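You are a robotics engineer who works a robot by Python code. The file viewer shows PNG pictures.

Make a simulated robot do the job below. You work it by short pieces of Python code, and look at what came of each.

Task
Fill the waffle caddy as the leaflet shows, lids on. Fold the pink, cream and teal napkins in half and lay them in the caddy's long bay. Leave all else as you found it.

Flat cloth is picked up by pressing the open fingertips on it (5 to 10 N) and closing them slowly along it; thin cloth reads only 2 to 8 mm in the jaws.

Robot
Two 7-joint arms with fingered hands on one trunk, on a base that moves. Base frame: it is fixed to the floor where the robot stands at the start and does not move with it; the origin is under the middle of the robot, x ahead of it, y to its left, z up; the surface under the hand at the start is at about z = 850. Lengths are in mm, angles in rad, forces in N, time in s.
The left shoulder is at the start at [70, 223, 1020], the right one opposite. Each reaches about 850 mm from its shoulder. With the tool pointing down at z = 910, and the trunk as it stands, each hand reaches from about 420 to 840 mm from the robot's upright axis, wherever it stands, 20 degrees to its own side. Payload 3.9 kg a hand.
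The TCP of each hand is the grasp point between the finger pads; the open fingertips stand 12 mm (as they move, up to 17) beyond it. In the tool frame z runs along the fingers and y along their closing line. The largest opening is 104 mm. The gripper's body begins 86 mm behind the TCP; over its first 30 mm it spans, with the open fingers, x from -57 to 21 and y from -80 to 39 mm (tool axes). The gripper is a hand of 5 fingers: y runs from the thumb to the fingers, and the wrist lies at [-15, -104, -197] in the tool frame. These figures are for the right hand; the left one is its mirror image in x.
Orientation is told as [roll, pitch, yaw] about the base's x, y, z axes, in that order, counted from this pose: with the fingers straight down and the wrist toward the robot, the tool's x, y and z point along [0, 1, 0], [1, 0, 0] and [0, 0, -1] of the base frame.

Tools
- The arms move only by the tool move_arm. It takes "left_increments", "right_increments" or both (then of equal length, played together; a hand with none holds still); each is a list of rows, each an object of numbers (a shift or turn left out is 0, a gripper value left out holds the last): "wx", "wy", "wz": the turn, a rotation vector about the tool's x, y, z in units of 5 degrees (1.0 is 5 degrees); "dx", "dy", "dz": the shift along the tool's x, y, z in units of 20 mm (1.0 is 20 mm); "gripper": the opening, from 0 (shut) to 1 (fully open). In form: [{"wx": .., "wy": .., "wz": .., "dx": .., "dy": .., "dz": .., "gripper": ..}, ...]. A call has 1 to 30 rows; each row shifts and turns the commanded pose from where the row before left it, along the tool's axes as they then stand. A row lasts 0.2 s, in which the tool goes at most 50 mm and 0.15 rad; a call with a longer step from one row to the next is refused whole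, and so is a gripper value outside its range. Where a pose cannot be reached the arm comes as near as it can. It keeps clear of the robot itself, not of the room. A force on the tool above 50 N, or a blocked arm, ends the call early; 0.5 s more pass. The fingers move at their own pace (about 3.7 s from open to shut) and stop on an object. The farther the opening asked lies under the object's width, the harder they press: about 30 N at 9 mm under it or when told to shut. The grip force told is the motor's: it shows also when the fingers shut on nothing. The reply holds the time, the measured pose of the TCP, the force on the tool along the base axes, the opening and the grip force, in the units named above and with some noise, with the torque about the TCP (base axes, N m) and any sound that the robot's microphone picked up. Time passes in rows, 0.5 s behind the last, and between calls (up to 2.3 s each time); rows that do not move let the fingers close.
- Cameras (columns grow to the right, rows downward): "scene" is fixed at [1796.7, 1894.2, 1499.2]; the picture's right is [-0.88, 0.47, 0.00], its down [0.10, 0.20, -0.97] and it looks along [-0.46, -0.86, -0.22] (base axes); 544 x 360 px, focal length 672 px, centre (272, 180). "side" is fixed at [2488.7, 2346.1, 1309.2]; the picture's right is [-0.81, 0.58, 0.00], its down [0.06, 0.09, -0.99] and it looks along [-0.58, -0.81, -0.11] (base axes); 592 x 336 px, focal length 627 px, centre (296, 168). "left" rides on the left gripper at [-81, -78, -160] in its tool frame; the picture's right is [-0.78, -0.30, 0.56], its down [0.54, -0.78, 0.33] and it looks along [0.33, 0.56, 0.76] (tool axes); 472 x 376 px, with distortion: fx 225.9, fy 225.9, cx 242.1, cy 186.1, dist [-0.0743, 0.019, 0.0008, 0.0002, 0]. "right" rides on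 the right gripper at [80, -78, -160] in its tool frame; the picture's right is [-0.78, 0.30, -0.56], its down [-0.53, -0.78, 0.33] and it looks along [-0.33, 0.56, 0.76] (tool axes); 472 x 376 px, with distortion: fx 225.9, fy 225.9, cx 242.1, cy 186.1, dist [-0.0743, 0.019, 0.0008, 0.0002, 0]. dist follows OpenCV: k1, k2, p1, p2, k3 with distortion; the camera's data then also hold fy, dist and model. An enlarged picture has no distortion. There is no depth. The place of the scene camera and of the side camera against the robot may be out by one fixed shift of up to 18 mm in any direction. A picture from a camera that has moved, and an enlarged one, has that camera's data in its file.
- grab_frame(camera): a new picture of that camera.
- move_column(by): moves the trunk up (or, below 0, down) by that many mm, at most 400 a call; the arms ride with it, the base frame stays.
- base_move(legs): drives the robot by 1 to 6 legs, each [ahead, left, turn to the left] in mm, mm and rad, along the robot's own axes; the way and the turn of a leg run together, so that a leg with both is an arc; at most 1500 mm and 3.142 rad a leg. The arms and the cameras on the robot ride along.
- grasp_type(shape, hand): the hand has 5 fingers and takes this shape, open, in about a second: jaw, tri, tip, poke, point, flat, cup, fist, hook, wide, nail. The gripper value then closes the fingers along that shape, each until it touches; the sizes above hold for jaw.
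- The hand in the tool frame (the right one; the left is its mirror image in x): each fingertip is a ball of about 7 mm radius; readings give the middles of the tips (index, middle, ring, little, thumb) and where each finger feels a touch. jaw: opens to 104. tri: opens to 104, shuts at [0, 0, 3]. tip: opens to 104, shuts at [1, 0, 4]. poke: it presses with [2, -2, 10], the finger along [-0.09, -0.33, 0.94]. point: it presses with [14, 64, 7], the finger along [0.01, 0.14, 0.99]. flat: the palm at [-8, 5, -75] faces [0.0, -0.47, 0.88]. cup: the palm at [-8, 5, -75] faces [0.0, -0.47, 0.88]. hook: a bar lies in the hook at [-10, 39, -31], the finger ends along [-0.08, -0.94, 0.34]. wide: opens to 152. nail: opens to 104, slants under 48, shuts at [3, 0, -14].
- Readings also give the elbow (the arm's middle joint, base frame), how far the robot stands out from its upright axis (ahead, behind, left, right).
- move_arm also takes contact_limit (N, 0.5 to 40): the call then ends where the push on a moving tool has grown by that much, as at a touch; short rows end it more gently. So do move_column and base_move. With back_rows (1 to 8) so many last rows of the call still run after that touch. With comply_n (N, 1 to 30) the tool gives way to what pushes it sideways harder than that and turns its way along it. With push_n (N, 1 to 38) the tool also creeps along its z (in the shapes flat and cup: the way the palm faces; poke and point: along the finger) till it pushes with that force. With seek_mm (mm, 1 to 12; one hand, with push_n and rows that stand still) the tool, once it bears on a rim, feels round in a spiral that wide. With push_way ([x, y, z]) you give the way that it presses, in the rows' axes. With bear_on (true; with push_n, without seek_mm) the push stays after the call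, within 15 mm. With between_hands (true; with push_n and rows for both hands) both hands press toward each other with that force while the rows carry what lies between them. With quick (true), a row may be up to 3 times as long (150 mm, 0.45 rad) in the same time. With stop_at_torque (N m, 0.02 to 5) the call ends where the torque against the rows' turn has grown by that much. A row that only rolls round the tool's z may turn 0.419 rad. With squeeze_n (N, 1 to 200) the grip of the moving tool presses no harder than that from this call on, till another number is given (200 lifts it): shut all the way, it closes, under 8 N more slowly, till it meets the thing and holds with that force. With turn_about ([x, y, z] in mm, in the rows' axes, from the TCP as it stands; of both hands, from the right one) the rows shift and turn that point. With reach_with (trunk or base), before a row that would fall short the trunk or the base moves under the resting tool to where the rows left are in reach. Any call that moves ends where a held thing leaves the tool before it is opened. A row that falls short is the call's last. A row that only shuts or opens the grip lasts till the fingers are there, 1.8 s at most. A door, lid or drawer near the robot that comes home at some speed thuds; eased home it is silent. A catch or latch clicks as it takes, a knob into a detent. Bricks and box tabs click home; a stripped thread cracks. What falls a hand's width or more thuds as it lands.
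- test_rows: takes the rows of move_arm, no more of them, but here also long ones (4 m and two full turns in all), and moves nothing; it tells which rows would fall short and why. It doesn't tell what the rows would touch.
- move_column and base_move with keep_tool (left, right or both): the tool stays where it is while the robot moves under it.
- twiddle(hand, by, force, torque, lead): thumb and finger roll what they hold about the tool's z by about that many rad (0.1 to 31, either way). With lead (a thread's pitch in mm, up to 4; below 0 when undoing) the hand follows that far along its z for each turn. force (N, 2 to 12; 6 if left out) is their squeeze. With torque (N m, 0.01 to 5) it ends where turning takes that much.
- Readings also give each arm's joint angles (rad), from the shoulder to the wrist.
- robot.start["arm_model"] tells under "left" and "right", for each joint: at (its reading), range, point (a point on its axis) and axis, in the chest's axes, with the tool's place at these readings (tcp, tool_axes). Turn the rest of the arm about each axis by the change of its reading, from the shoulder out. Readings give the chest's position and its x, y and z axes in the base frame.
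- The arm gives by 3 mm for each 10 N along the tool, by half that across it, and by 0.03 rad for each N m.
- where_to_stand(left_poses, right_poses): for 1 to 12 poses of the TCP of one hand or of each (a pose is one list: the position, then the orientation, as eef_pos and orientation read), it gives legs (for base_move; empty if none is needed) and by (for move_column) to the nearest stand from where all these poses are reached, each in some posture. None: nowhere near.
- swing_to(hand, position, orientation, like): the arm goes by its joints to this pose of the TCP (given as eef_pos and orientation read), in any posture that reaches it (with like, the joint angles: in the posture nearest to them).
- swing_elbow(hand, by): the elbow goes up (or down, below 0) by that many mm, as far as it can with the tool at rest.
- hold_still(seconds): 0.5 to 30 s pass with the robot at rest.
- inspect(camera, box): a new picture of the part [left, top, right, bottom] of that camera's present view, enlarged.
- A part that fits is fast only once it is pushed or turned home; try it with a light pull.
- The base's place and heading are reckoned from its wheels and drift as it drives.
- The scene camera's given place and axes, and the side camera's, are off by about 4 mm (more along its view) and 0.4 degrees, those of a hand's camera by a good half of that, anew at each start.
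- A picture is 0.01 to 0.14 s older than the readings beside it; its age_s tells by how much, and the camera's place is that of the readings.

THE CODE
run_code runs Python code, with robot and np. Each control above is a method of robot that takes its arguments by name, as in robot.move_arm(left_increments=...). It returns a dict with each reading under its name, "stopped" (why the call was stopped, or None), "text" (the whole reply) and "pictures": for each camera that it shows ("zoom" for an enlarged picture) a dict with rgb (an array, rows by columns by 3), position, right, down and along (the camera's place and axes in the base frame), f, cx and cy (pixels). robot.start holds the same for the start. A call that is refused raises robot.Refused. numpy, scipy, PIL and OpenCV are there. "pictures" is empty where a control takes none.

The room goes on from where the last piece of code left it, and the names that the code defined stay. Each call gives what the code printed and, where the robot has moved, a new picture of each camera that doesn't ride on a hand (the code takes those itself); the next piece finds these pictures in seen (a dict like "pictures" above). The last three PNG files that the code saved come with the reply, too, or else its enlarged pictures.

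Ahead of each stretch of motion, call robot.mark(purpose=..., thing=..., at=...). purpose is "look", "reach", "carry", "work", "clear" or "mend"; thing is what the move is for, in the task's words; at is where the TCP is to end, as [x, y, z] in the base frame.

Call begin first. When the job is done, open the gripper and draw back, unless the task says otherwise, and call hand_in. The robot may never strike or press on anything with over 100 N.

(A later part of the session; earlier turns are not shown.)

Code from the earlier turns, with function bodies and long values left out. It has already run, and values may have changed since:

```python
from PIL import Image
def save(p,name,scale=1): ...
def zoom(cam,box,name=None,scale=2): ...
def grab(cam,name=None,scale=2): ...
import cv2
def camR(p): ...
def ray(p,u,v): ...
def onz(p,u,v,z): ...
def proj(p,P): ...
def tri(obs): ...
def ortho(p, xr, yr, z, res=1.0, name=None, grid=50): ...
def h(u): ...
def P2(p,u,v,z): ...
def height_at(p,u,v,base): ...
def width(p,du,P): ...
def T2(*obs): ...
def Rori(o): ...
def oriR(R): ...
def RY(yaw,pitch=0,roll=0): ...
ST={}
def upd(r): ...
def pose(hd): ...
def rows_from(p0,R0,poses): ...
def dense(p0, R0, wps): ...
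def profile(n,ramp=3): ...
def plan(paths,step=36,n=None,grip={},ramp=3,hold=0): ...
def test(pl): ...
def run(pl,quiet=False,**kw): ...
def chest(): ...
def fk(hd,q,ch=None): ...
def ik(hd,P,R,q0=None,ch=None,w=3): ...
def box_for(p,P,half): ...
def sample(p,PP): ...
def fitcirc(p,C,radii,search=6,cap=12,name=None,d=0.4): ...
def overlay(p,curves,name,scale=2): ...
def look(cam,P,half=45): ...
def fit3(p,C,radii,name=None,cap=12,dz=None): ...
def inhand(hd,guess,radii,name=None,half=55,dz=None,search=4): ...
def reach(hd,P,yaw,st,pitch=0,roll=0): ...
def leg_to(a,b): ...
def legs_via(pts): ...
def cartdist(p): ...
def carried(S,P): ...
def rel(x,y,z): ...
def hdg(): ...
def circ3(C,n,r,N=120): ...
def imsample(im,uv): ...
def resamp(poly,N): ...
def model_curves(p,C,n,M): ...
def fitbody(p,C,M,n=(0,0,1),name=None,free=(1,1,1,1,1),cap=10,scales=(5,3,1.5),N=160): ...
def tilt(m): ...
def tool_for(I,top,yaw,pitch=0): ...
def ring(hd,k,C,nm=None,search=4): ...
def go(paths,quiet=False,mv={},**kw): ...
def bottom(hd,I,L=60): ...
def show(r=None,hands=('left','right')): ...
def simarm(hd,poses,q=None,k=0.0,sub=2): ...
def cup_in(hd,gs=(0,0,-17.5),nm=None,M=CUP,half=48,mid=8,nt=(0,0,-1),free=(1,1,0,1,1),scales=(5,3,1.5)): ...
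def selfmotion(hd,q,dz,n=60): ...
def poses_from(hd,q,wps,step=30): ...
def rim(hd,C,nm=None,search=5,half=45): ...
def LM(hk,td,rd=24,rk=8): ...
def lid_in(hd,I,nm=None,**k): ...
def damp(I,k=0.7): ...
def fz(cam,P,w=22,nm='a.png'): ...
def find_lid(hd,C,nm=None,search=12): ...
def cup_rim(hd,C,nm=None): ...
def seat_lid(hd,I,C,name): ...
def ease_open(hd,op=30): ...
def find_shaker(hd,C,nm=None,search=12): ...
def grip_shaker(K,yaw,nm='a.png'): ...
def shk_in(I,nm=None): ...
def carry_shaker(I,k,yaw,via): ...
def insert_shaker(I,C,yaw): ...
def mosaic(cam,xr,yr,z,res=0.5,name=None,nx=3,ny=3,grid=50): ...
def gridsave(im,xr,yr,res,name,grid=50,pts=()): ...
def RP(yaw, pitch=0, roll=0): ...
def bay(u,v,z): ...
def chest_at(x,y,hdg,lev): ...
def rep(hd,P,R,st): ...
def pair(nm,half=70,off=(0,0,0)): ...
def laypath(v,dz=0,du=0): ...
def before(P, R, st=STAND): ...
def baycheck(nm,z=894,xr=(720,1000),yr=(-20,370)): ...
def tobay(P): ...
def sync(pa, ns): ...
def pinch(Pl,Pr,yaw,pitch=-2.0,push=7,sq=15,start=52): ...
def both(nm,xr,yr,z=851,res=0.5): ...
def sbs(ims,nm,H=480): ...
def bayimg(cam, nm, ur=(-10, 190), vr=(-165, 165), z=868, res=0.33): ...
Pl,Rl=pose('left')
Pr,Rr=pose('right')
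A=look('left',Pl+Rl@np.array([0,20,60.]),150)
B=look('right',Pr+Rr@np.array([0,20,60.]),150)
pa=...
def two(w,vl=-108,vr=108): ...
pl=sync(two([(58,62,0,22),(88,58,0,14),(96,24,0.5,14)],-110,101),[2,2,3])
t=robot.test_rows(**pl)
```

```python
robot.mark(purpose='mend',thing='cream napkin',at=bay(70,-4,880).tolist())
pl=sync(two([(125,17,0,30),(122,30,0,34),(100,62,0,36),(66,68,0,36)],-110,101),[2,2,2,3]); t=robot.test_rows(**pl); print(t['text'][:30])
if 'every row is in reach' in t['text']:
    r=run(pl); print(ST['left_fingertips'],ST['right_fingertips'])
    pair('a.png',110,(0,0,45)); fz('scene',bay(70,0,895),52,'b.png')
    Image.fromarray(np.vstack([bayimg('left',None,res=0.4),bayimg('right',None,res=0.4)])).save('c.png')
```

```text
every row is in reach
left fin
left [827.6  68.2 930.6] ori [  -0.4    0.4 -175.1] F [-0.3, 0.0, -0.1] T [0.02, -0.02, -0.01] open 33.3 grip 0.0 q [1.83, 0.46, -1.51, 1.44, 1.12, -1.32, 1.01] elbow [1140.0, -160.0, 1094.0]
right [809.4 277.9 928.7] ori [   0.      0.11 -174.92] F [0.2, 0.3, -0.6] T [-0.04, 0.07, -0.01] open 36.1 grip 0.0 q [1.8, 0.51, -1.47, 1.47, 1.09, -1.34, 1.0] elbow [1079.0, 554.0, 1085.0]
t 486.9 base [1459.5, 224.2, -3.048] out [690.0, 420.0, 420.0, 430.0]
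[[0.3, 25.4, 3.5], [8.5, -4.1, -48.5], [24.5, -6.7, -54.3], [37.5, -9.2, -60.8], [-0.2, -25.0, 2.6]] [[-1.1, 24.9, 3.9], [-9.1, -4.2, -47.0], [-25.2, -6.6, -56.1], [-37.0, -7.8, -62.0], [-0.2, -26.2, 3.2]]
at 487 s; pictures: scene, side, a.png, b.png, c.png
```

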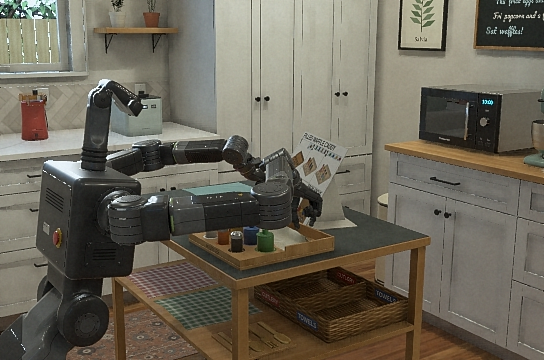

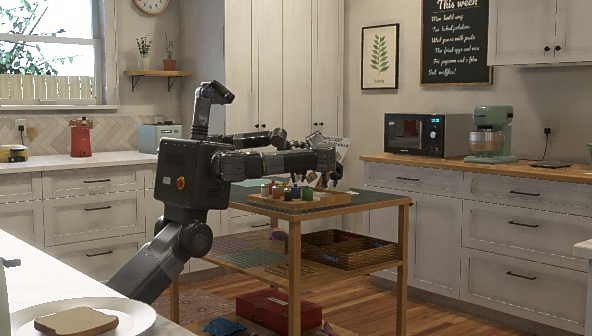

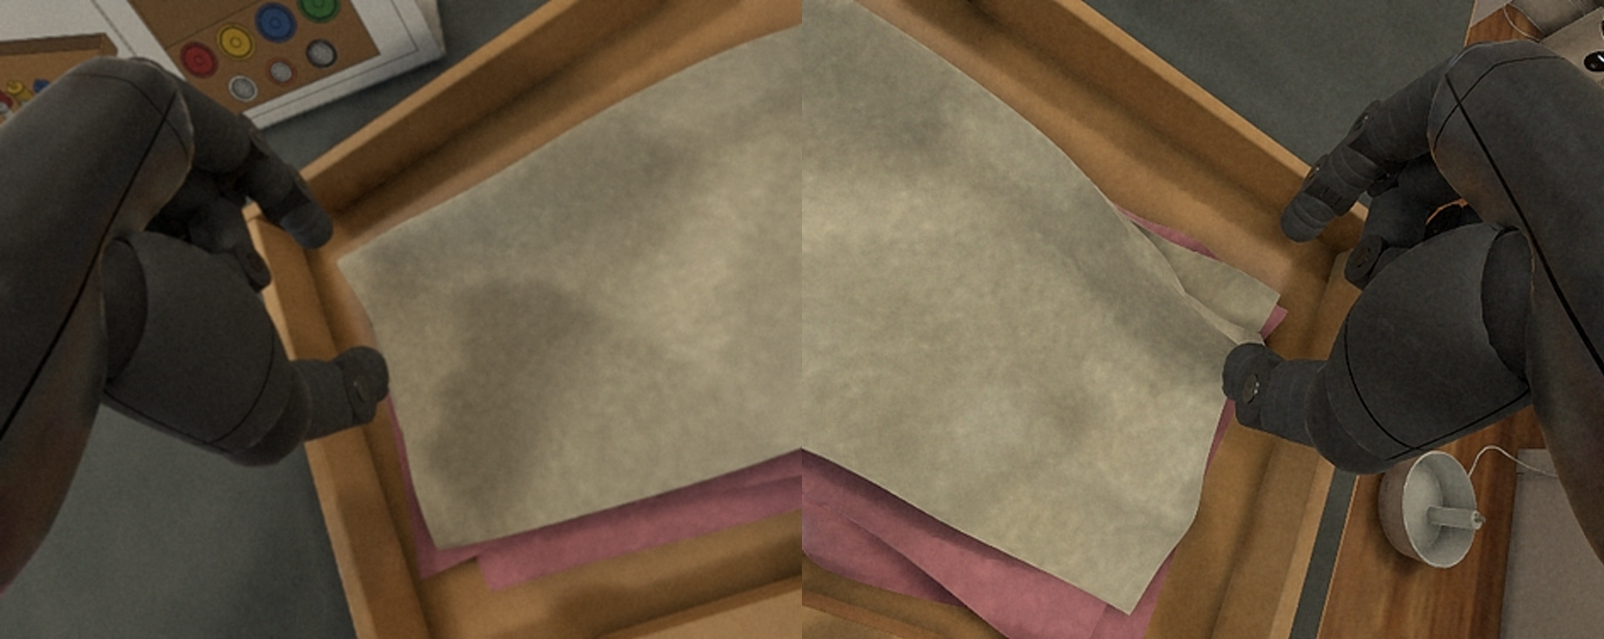

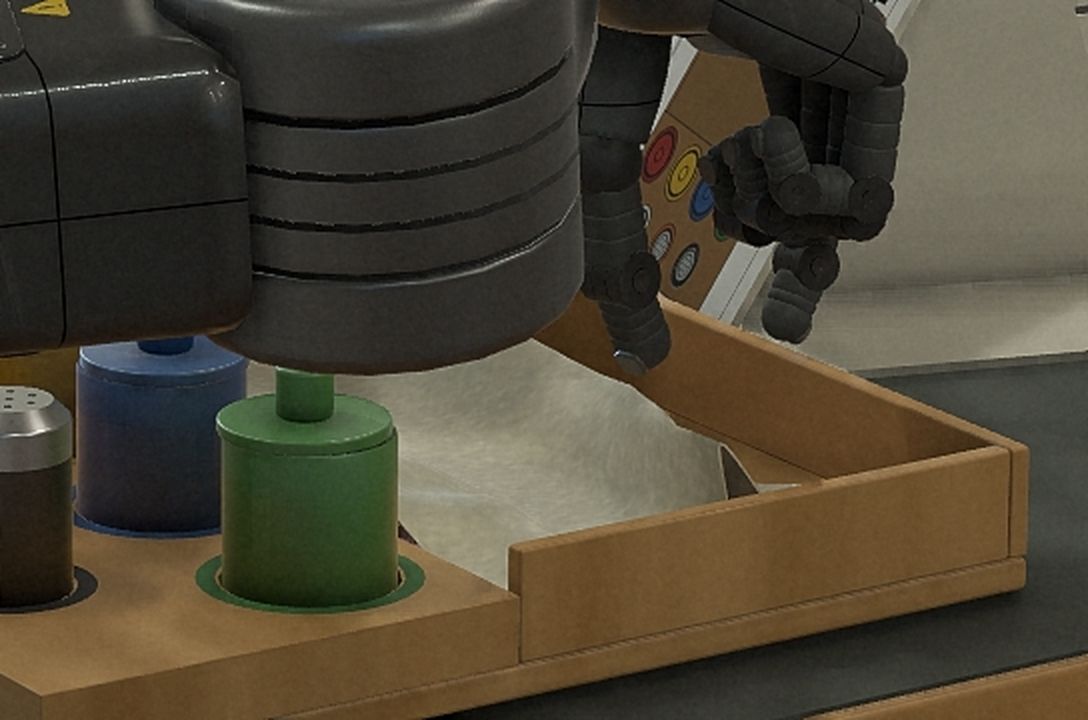

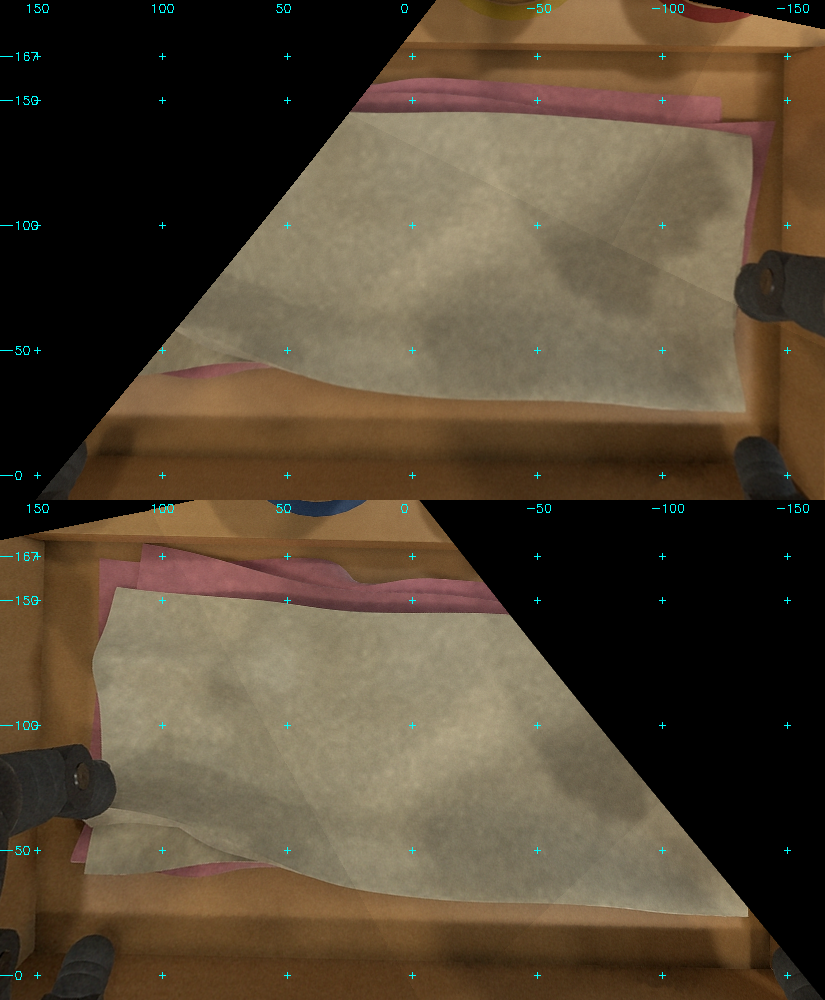

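```python
ZS=fz('scene',bay(50,-40,890),30,'a.png'); ZD=fz('side',bay(50,-60,895),22,'b.png')
GL=look('left',bay(45,-110,885),50); save(GL,'c.png',2)
for z in (ZS,ZD): print((proj(z,[bay(0,-150,894),bay(0,150,894),bay(40,-125,894),bay(40,-125,880),bay(44,0,894),bay(44,0,880)])*2).round().tolist())
```

```text
[[435.0, 156.0], [1460.0, 576.0], [328.0, 221.0], [327.0, 296.0], [709.0, 394.0], [709.0, 473.0]]
[[477.0, 258.0], [1724.0, 461.0], [399.0, 296.0], [399.0, 377.0], [882.0, 381.0], [882.0, 465.0]]
at 487 s; pictures: a.png, b.png, c.png
```

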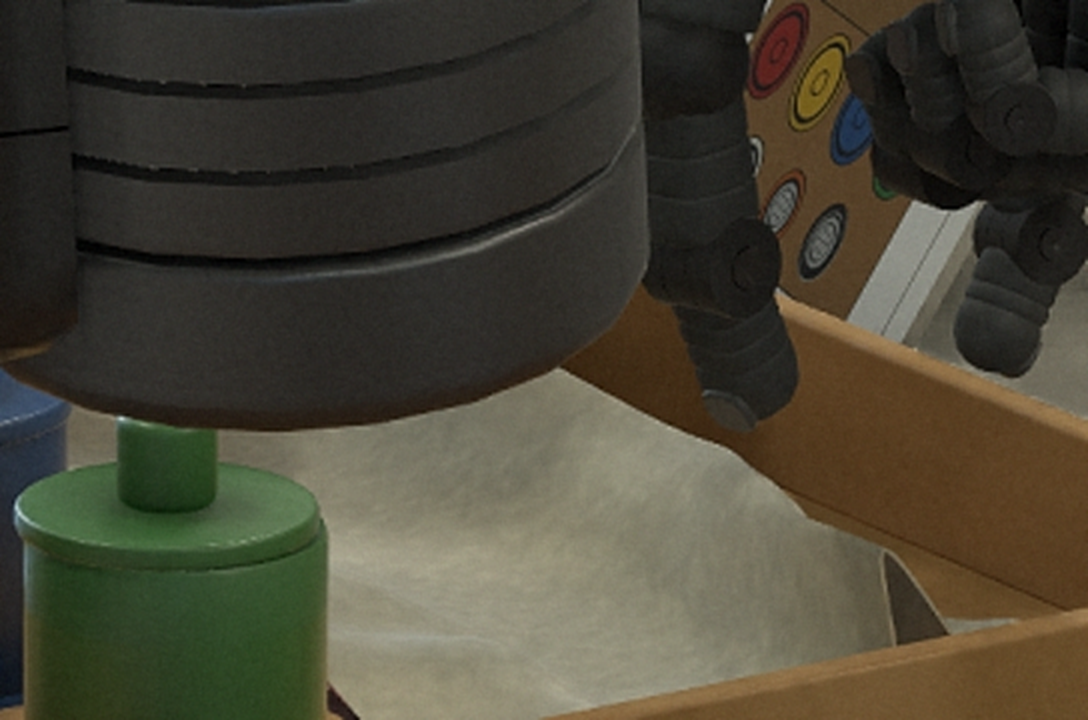

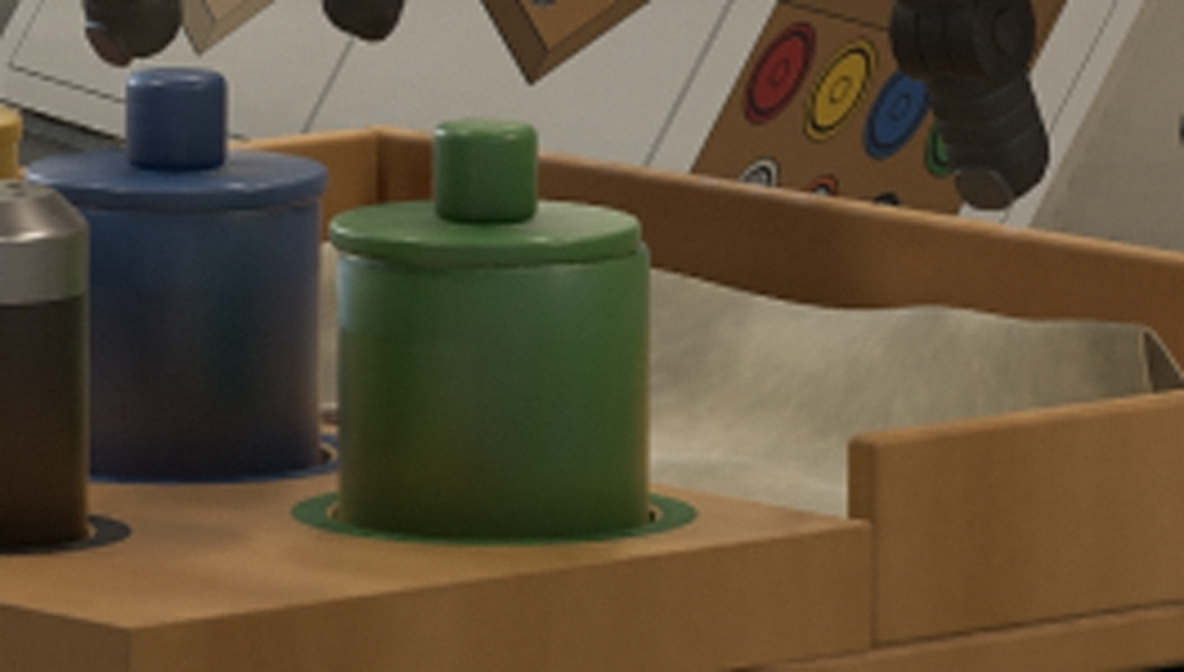

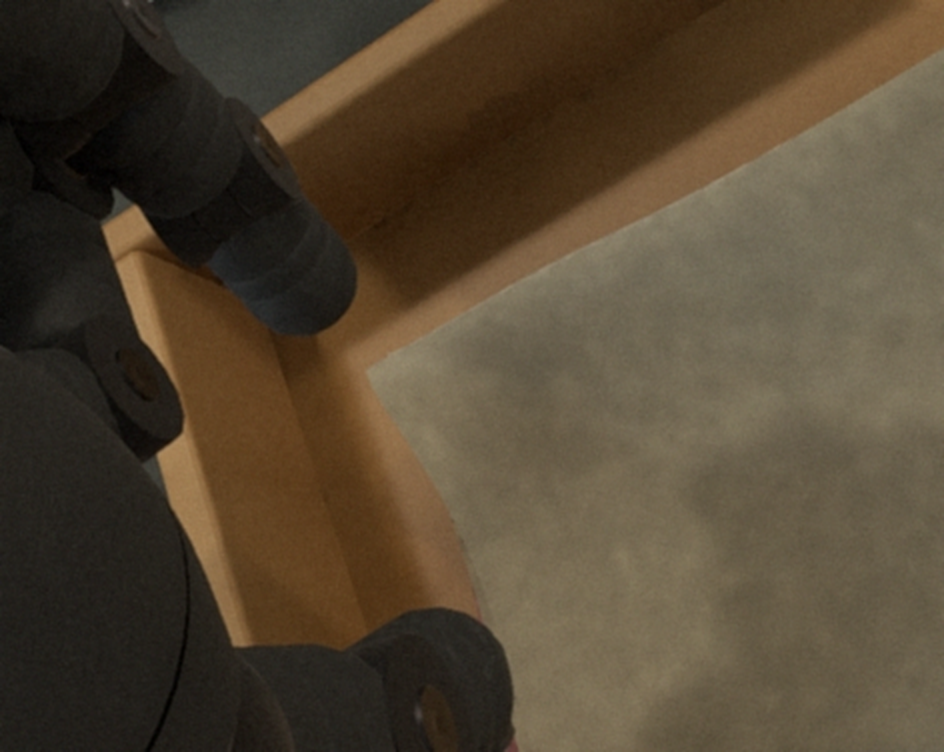

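```python
def avg(cam,P,half,n=6):
    p=grab(cam); bx=box_for(p,P,half); return np.mean([np.asarray(zoom(cam,bx)['rgb']).astype(float) for _ in range(n)],0)
def enh(im,s=2):
    g=im.mean(2); b=cv2.GaussianBlur(g,(0,0),14); d=cv2.GaussianBlur(g,(0,0),0.8)-b
    o=np.clip(128+d*9,0,255).astype(np.uint8); return cv2.resize(o,None,fx=s,fy=s,interpolation=cv2.INTER_CUBIC)
Image.fromarray(enh(avg('left',bay(50,-80,880),65))).save('a.png')
Image.fromarray(enh(avg('right',bay(55,55,880),70))).save('b.png')
Image.fromarray(enh(avg('right',bay(50,-70,880),75))).save('c.png')
```

```text
at 487 s; pictures: a.png, b.png, c.png
```

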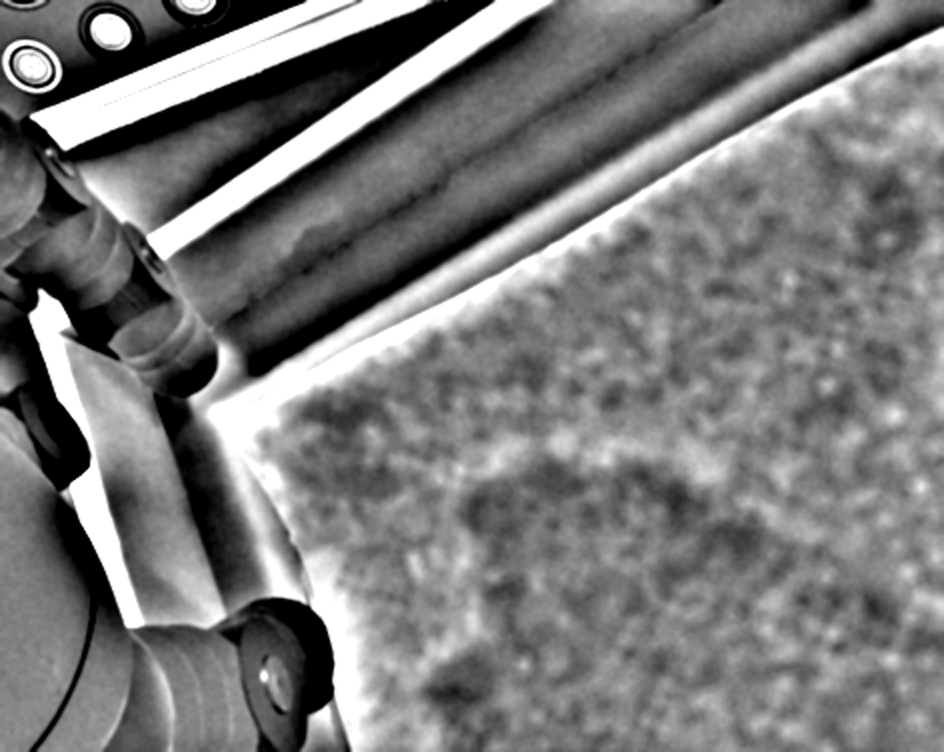

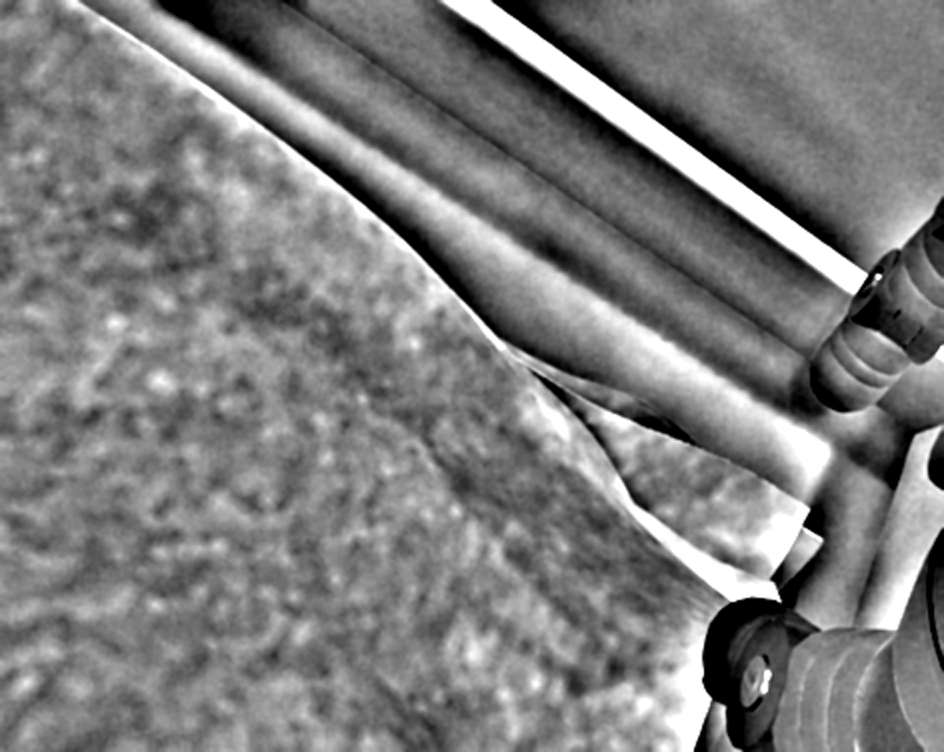

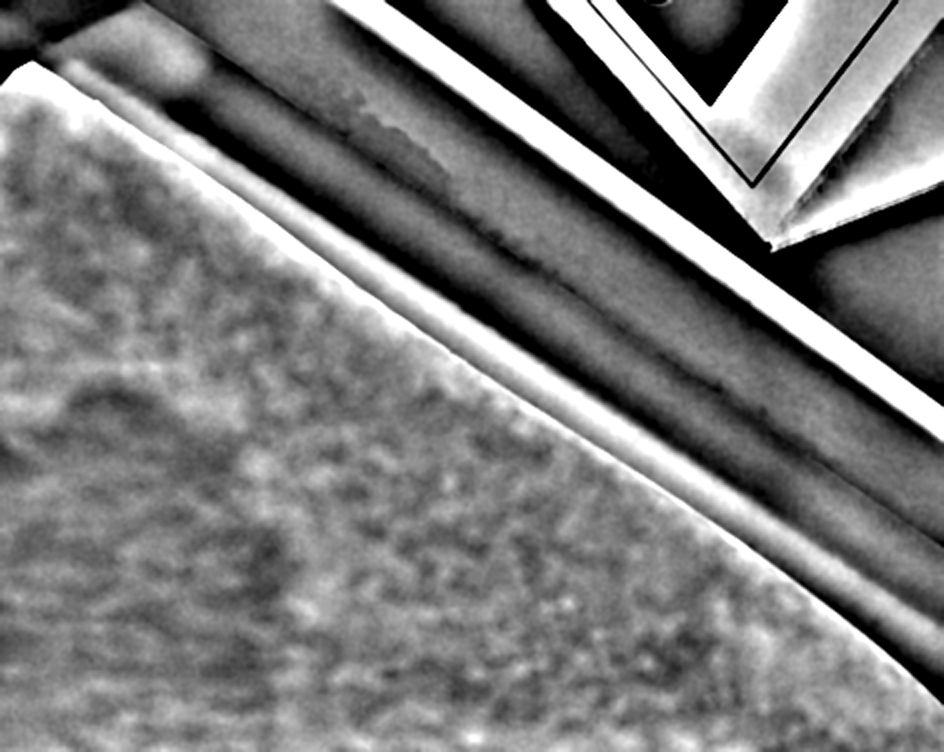

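```python
R_=RP(181.5,0.6)
pa={'left':[(bay(100,-112,915),R_,28),(bay(111,-112,883),R_,28)],'right':[(bay(112,103,917),R_,28),(bay(125,103,883),R_,28)]}
pl=sync(pa,[3,3]); t=robot.test_rows(**pl); print(t['text'][:30])
assert 'every row is in reach' in t['text']
r=run(pl,quiet=True); T0={hd:np.array(ST[hd+'_ft_torque']) for hd in pa}
rows=[dict(dz=0.15)]+[dict()]*6
r=upd(robot.move_arm(left_increments=rows,right_increments=rows,push_n=6)); show(r)
dT={hd:np.array(ST[hd+'_ft_torque'])-T0[hd] for hd in pa}; print(dT,ST['left_fingertips'],ST['right_fingertips'])
pair('a.png',70)
```

```text
every row is in reach
left fin
   left_mean force : [-0.55, 0.41, 5.1]
   right_mean force : [0.45, 0.48, 3.93]
left [872.3  69.5 875.9] ori [   0.11    0.17 -178.59] F [-0.6, 0.7, 5.1] T [0.0, 0.03, -0.03] open 29.4 grip 0.1 q [1.73, 0.56, -1.53, 1.67, 1.01, -1.29, 1.11] elbow [1155.0, -188.0, 1063.0]
right [868.2 284.  873.7] ori [   0.      0.57 -178.42] F [0.9, -0.1, 4.2] T [-0.06, 0.11, -0.01] open 19.8 grip 2.7 q [1.7, 0.6, -1.5, 1.74, 0.96, -1.41, 1.24] elbow [1089.0, 581.0, 1056.0]
t 490.4 base [1459.5, 224.2, -3.048] out [640.0, 420.0, 450.0, 460.0]
{'left': array([ 0.  ,  0.1 , -0.02]), 'right': array([ 0.01,  0.02, -0.01])} [[0.2, 20.3, 4.0], [8.5, -4.1, -48.5], [24.5, -6.7, -54.3], [36.0, -9.1, -62.2], [-0.5, -21.8, 2.6]] [[1.1, 11.1, 1.6], [-8.2, -4.4, -52.3], [-25.8, -7.4, -60.7], [-35.9, -6.3, -65.9], [0.8, -11.4, 0.9]]
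at 490 s; pictures: scene, side, a.png
```

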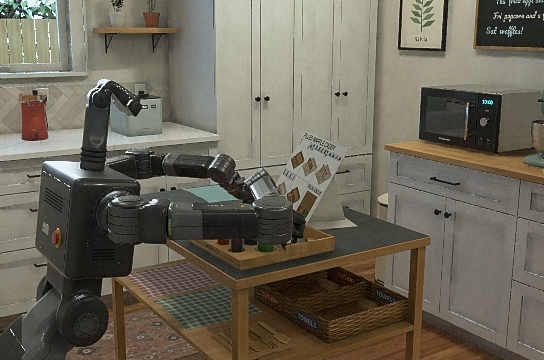

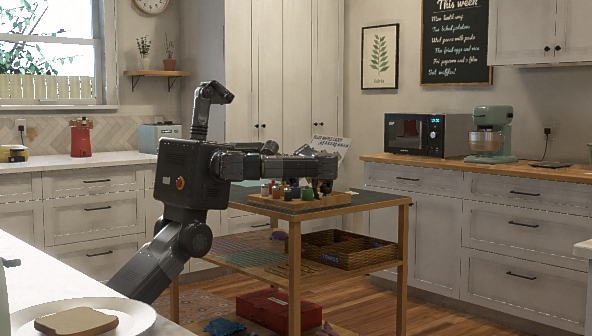

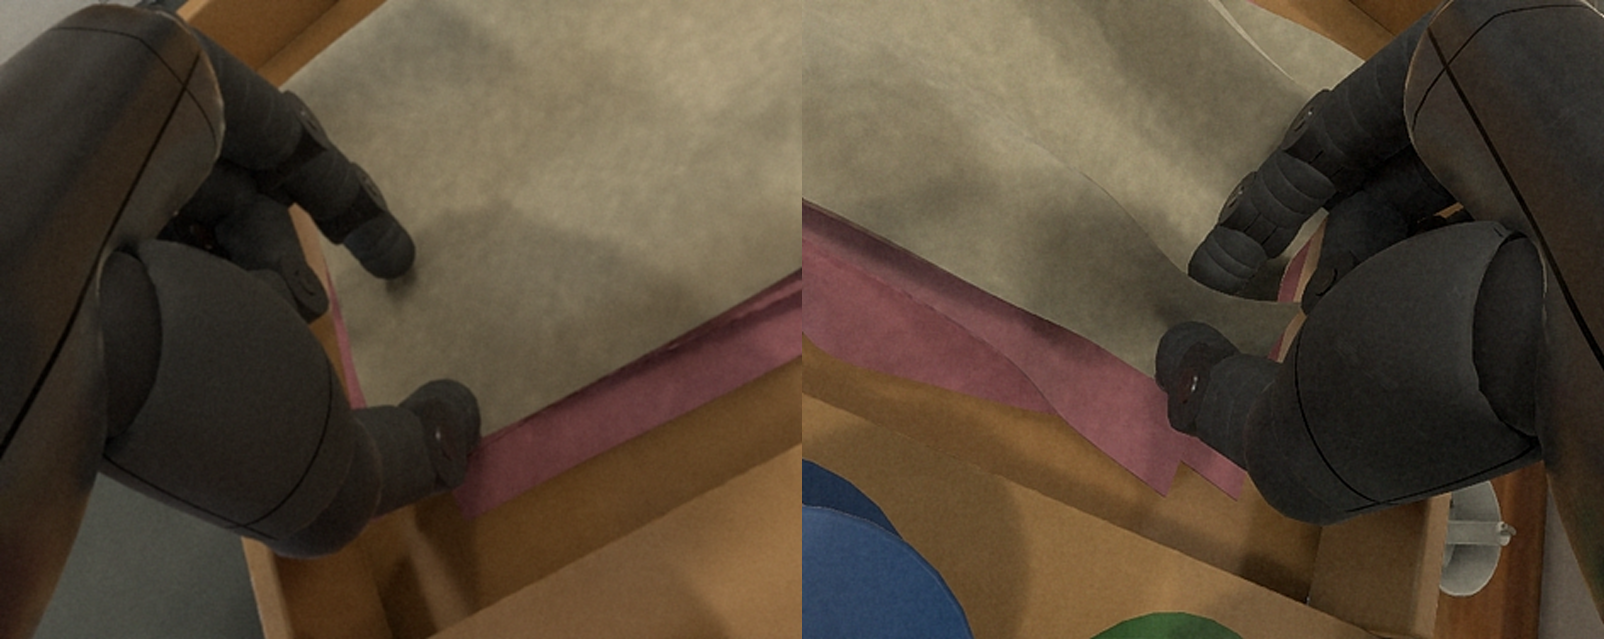

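```python
gl=[dict(wx=-0.16),dict()]+[dict(gripper=g/104.) for g in (24,20,16,12,6,0)]+[dict(),dict()]
gr=[dict(),dict()]+[dict(gripper=g/104.) for g in (18,15,12,9,5,0)]+[dict(),dict()]
r=upd(robot.move_arm(left_increments=gl,right_increments=gr,push_n=6,squeeze_n=10)); show(r); print(ST['left_fingertips'],ST['right_fingertips'])
pair('a.png',70); fz('side',bay(120,110,890),18,'c.png')
```

```text
left_mean force : [-0.01, 0.31, 5.72]
   right_mean force : [1.45, -0.11, 5.85]
left [872.9  69.2 874.5] ori [   0.17   -0.69 -178.59] F [-0.4, 0.6, 7.1] T [-0.01, -0.08, -0.01] open 12.2 grip 9.8 q [1.72, 0.57, -1.54, 1.68, 0.99, -1.29, 1.12] elbow [1156.0, -189.0, 1061.0]
right [868.4 284.1 873.6] ori [   0.11    0.57 -178.42] F [1.9, -0.3, 6.3] T [-0.06, 0.02, 0.0] open 12.2 grip 9.6 q [1.7, 0.6, -1.5, 1.74, 0.96, -1.41, 1.24] elbow [1089.0, 581.0, 1055.0]
t 493.6 base [1459.5, 224.2, -3.048] out [640.0, 420.0, 450.0, 460.0]
[[-2.0, 6.7, 1.9], [8.2, -2.2, -59.5], [24.8, -5.1, -65.9], [36.5, -5.5, -69.9], [0.0, -10.1, 1.5]] [[2.4, 6.7, 1.6], [-7.8, -1.9, -58.6], [-25.2, -4.2, -66.7], [-37.1, -5.1, -70.4], [1.3, -6.2, 0.6]]
at 494 s; pictures: scene, side, a.png, c.png
```

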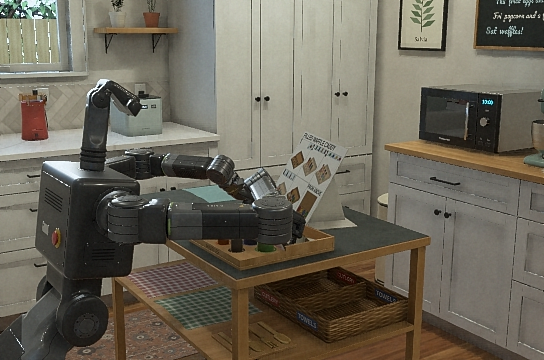

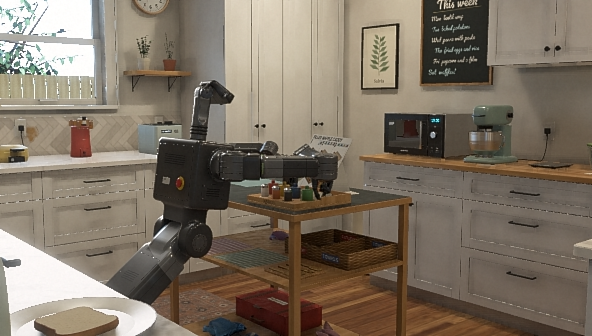

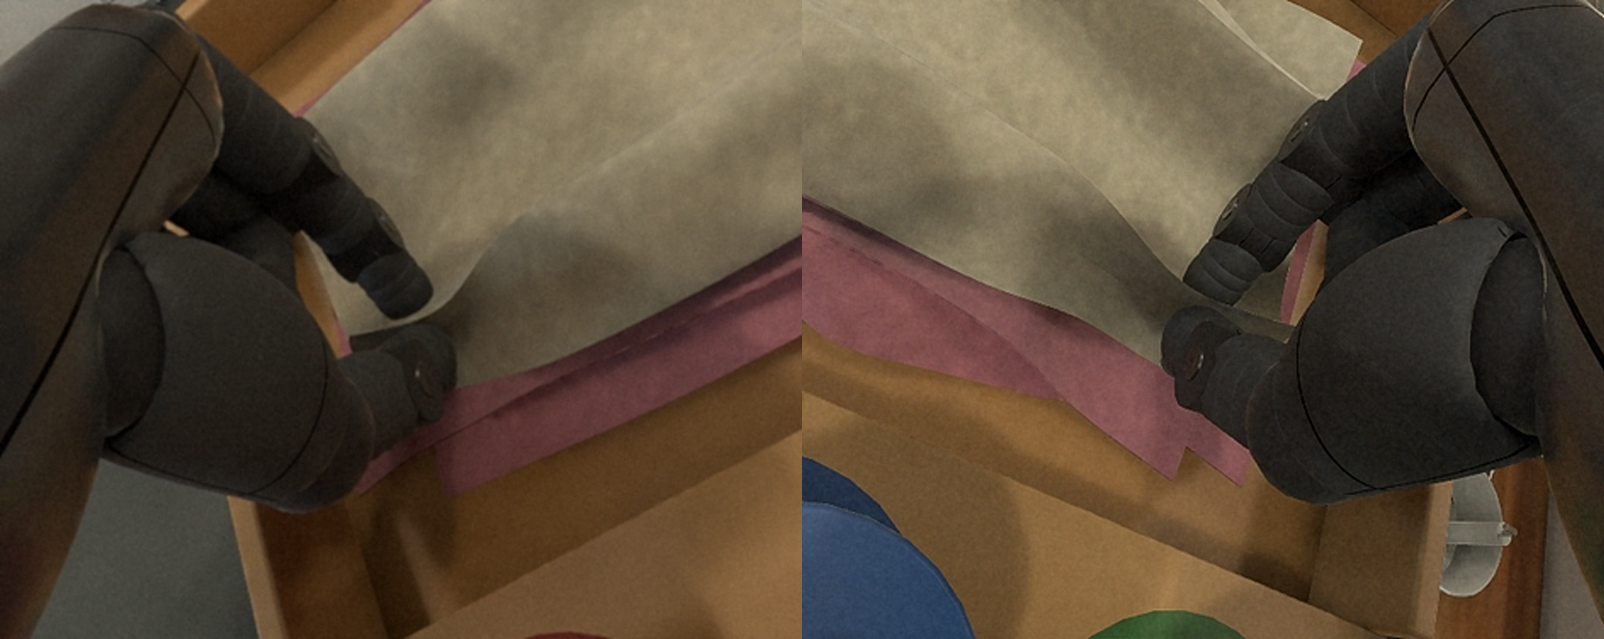

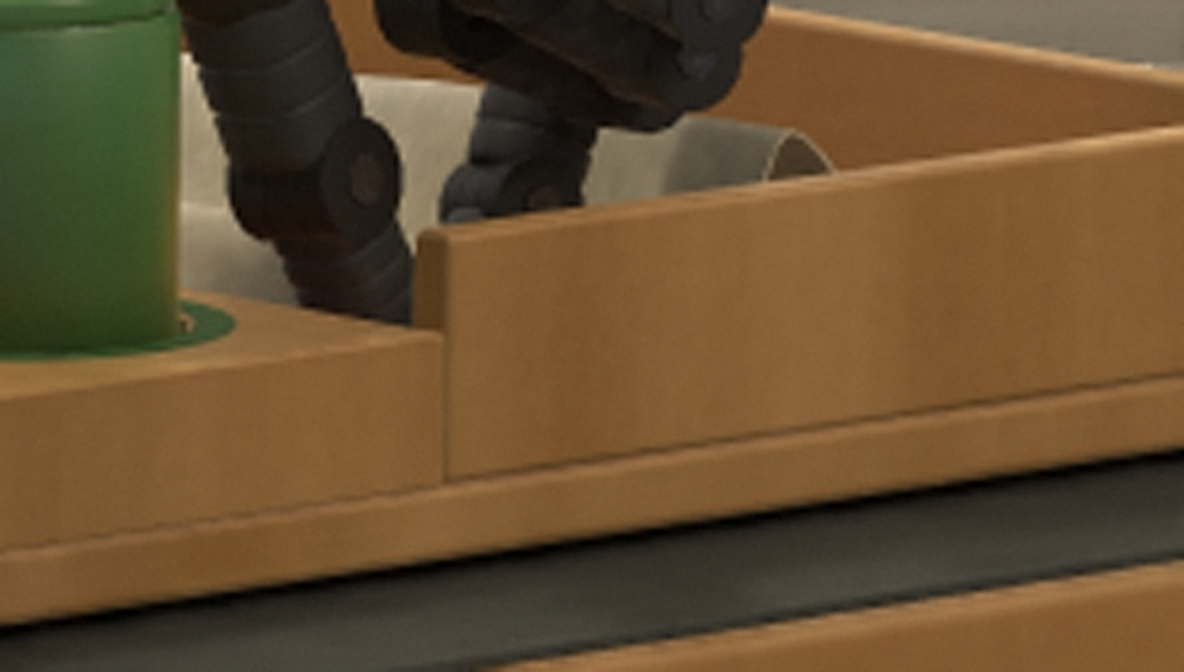

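```python
Pl,_=pose('left'); Pr,_=pose('right'); a=tobay(Pl); b=tobay(Pr); print(a,b)
r=go({'left':[(bay(a[0]-6,a[1],912),RY(182))],'right':[(bay(b[0]-10,b[1],912),RY(182))]},step=8); print(ST['left_fingertips'],ST['right_fingertips'])
pair('a.png',100,(0,0,15)); fz('scene',bay(100,100,895),24,'b.png'); fz('side',bay(110,110,895),18,'c.png')
```

```text
[ 110.8 -112.4   12.5] [125.4 102.1  11.6]
left [867.2  68.3 907.9] ori [   0.11    0.4  -178.02] F [-0.4, 0.0, -0.2] T [0.01, -0.03, -0.02] open 9.1 grip 10.2 q [1.77, 0.55, -1.49, 1.64, 1.06, -1.35, 1.07] elbow [1153.0, -185.0, 1077.0]
right [858.1 283.8 908. ] ori [   0.11    0.11 -178.02] F [0.2, 0.1, -0.9] T [-0.04, 0.09, -0.01] open 12.0 grip 9.8 q [1.74, 0.58, -1.46, 1.7, 1.01, -1.44, 1.18] elbow [1087.0, 577.0, 1070.0]
t 495.7 base [1459.5, 224.2, -3.048] out [650.0, 420.0, 440.0, 450.0]
[[-0.9, 7.3, 3.3], [8.2, -2.2, -59.5], [25.8, -3.8, -66.4], [36.5, -5.5, -69.9], [0.5, -7.4, 2.2]] [[2.4, 6.7, 1.6], [-7.8, -1.9, -58.6], [-25.2, -4.2, -66.7], [-37.1, -5.1, -70.4], [1.3, -6.2, 0.6]]
at 496 s; pictures: scene, side, a.png, b.png, c.png
```

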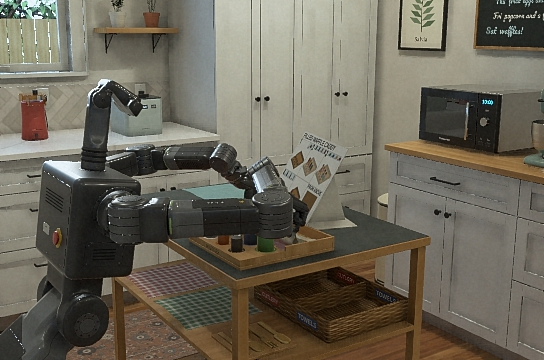

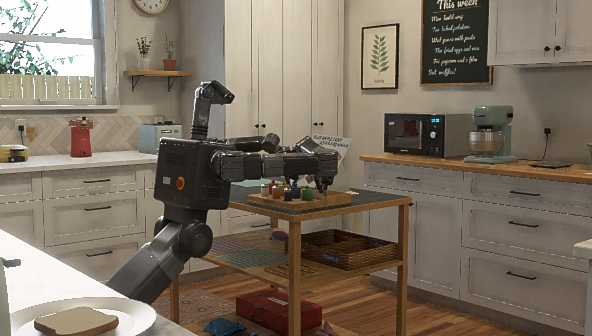

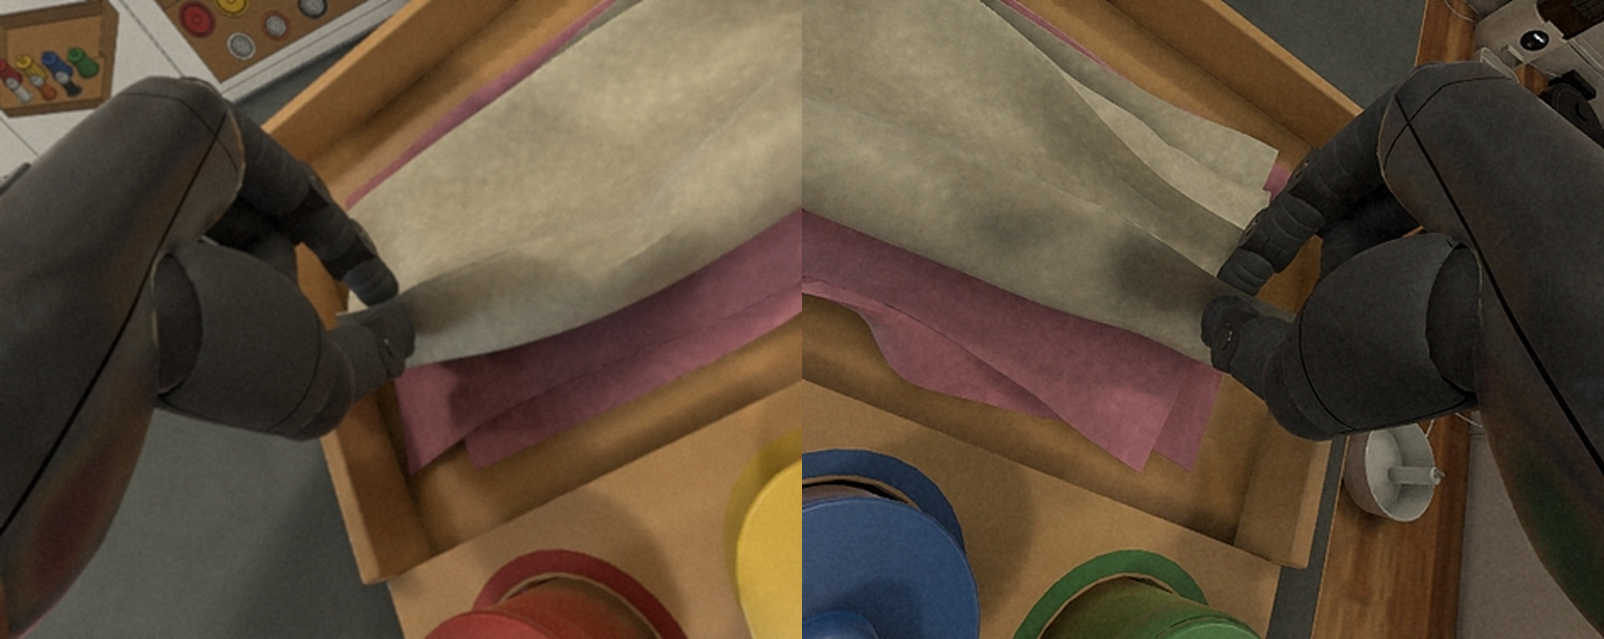

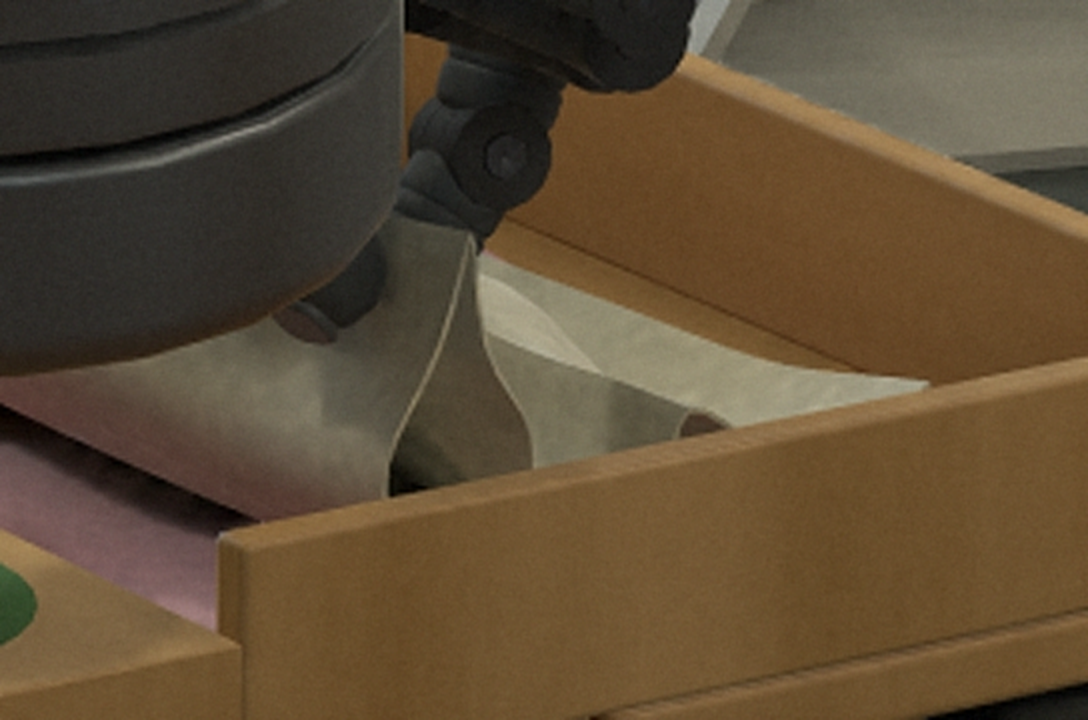

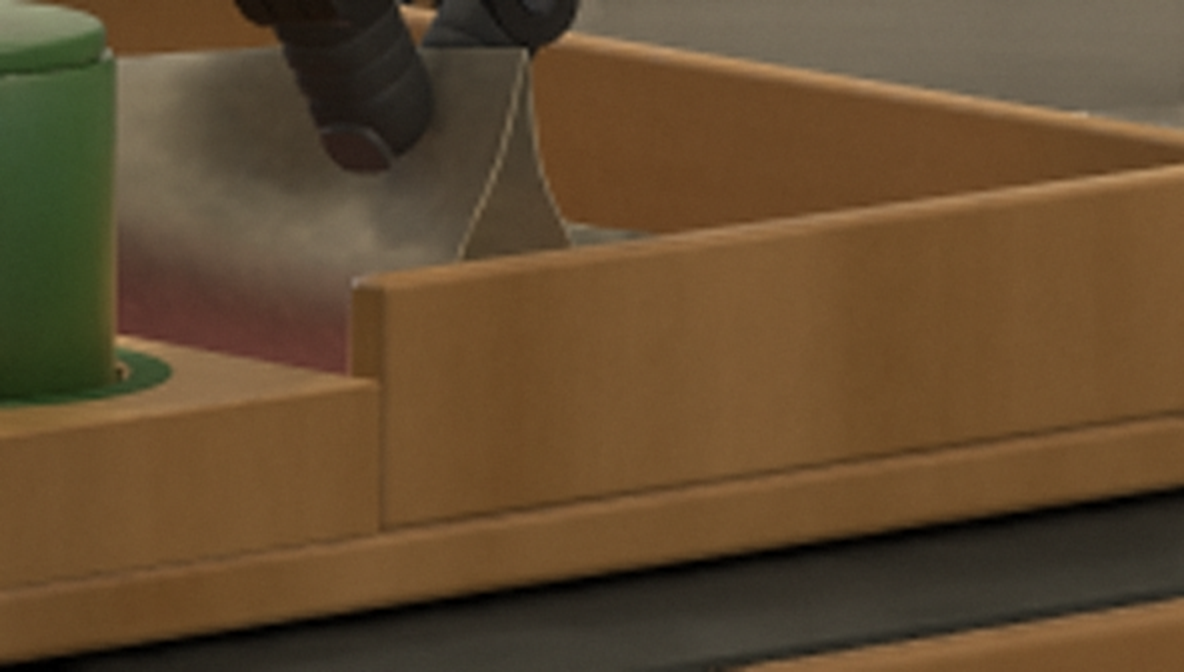

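```python
pa={'left':[(bay(88,-112,975),RY(184)),(bay(60,-112,1050),RY(185))],'right':[(bay(92,102,975),RY(184)),(bay(60,102,1050),RY(185))]}
pl=sync(pa,[4,5]); t=robot.test_rows(**pl); assert 'every row is in reach' in t['text']
r=run(pl); print(ST['left_fingertips'],ST['right_fingertips'])
pair('a.png',130,(0,0,60)); ZS=fz('scene',bay(55,0,970),60,'b.png'); ZD=fz('side',bay(55,0,980),44,'c.png')
```

```text
left [ 822.    65.1 1050.3] ori [  -0.11   -0.11 -174.81] F [-0.4, 0.1, -0.1] T [-0.01, -0.04, 0.0] open 9.1 grip 9.8 q [1.98, 0.38, -1.38, 1.25, 1.22, -1.49, 0.85] elbow [1138.0, -136.0, 1145.0]
right [ 803.6  277.7 1050.4] ori [  -0.4     0.   -175.33] F [0.5, 0.2, -0.7] T [-0.04, 0.13, -0.01] open 12.0 grip 10.0 q [1.96, 0.41, -1.34, 1.28, 1.18, -1.52, 0.83] elbow [1078.0, 526.0, 1138.0]
t 497.8 base [1459.5, 224.2, -3.048] out [690.0, 420.0, 400.0, 410.0]
[[-0.9, 7.3, 3.3], [8.2, -2.2, -59.5], [25.8, -3.8, -66.4], [36.5, -5.5, -69.9], [0.5, -7.4, 2.2]] [[2.4, 6.7, 1.6], [-7.8, -1.9, -58.6], [-25.2, -4.2, -66.7], [-37.1, -5.1, -70.4], [1.3, -6.2, 0.6]]
at 499 s; pictures: scene, side, a.png, b.png, c.png
```

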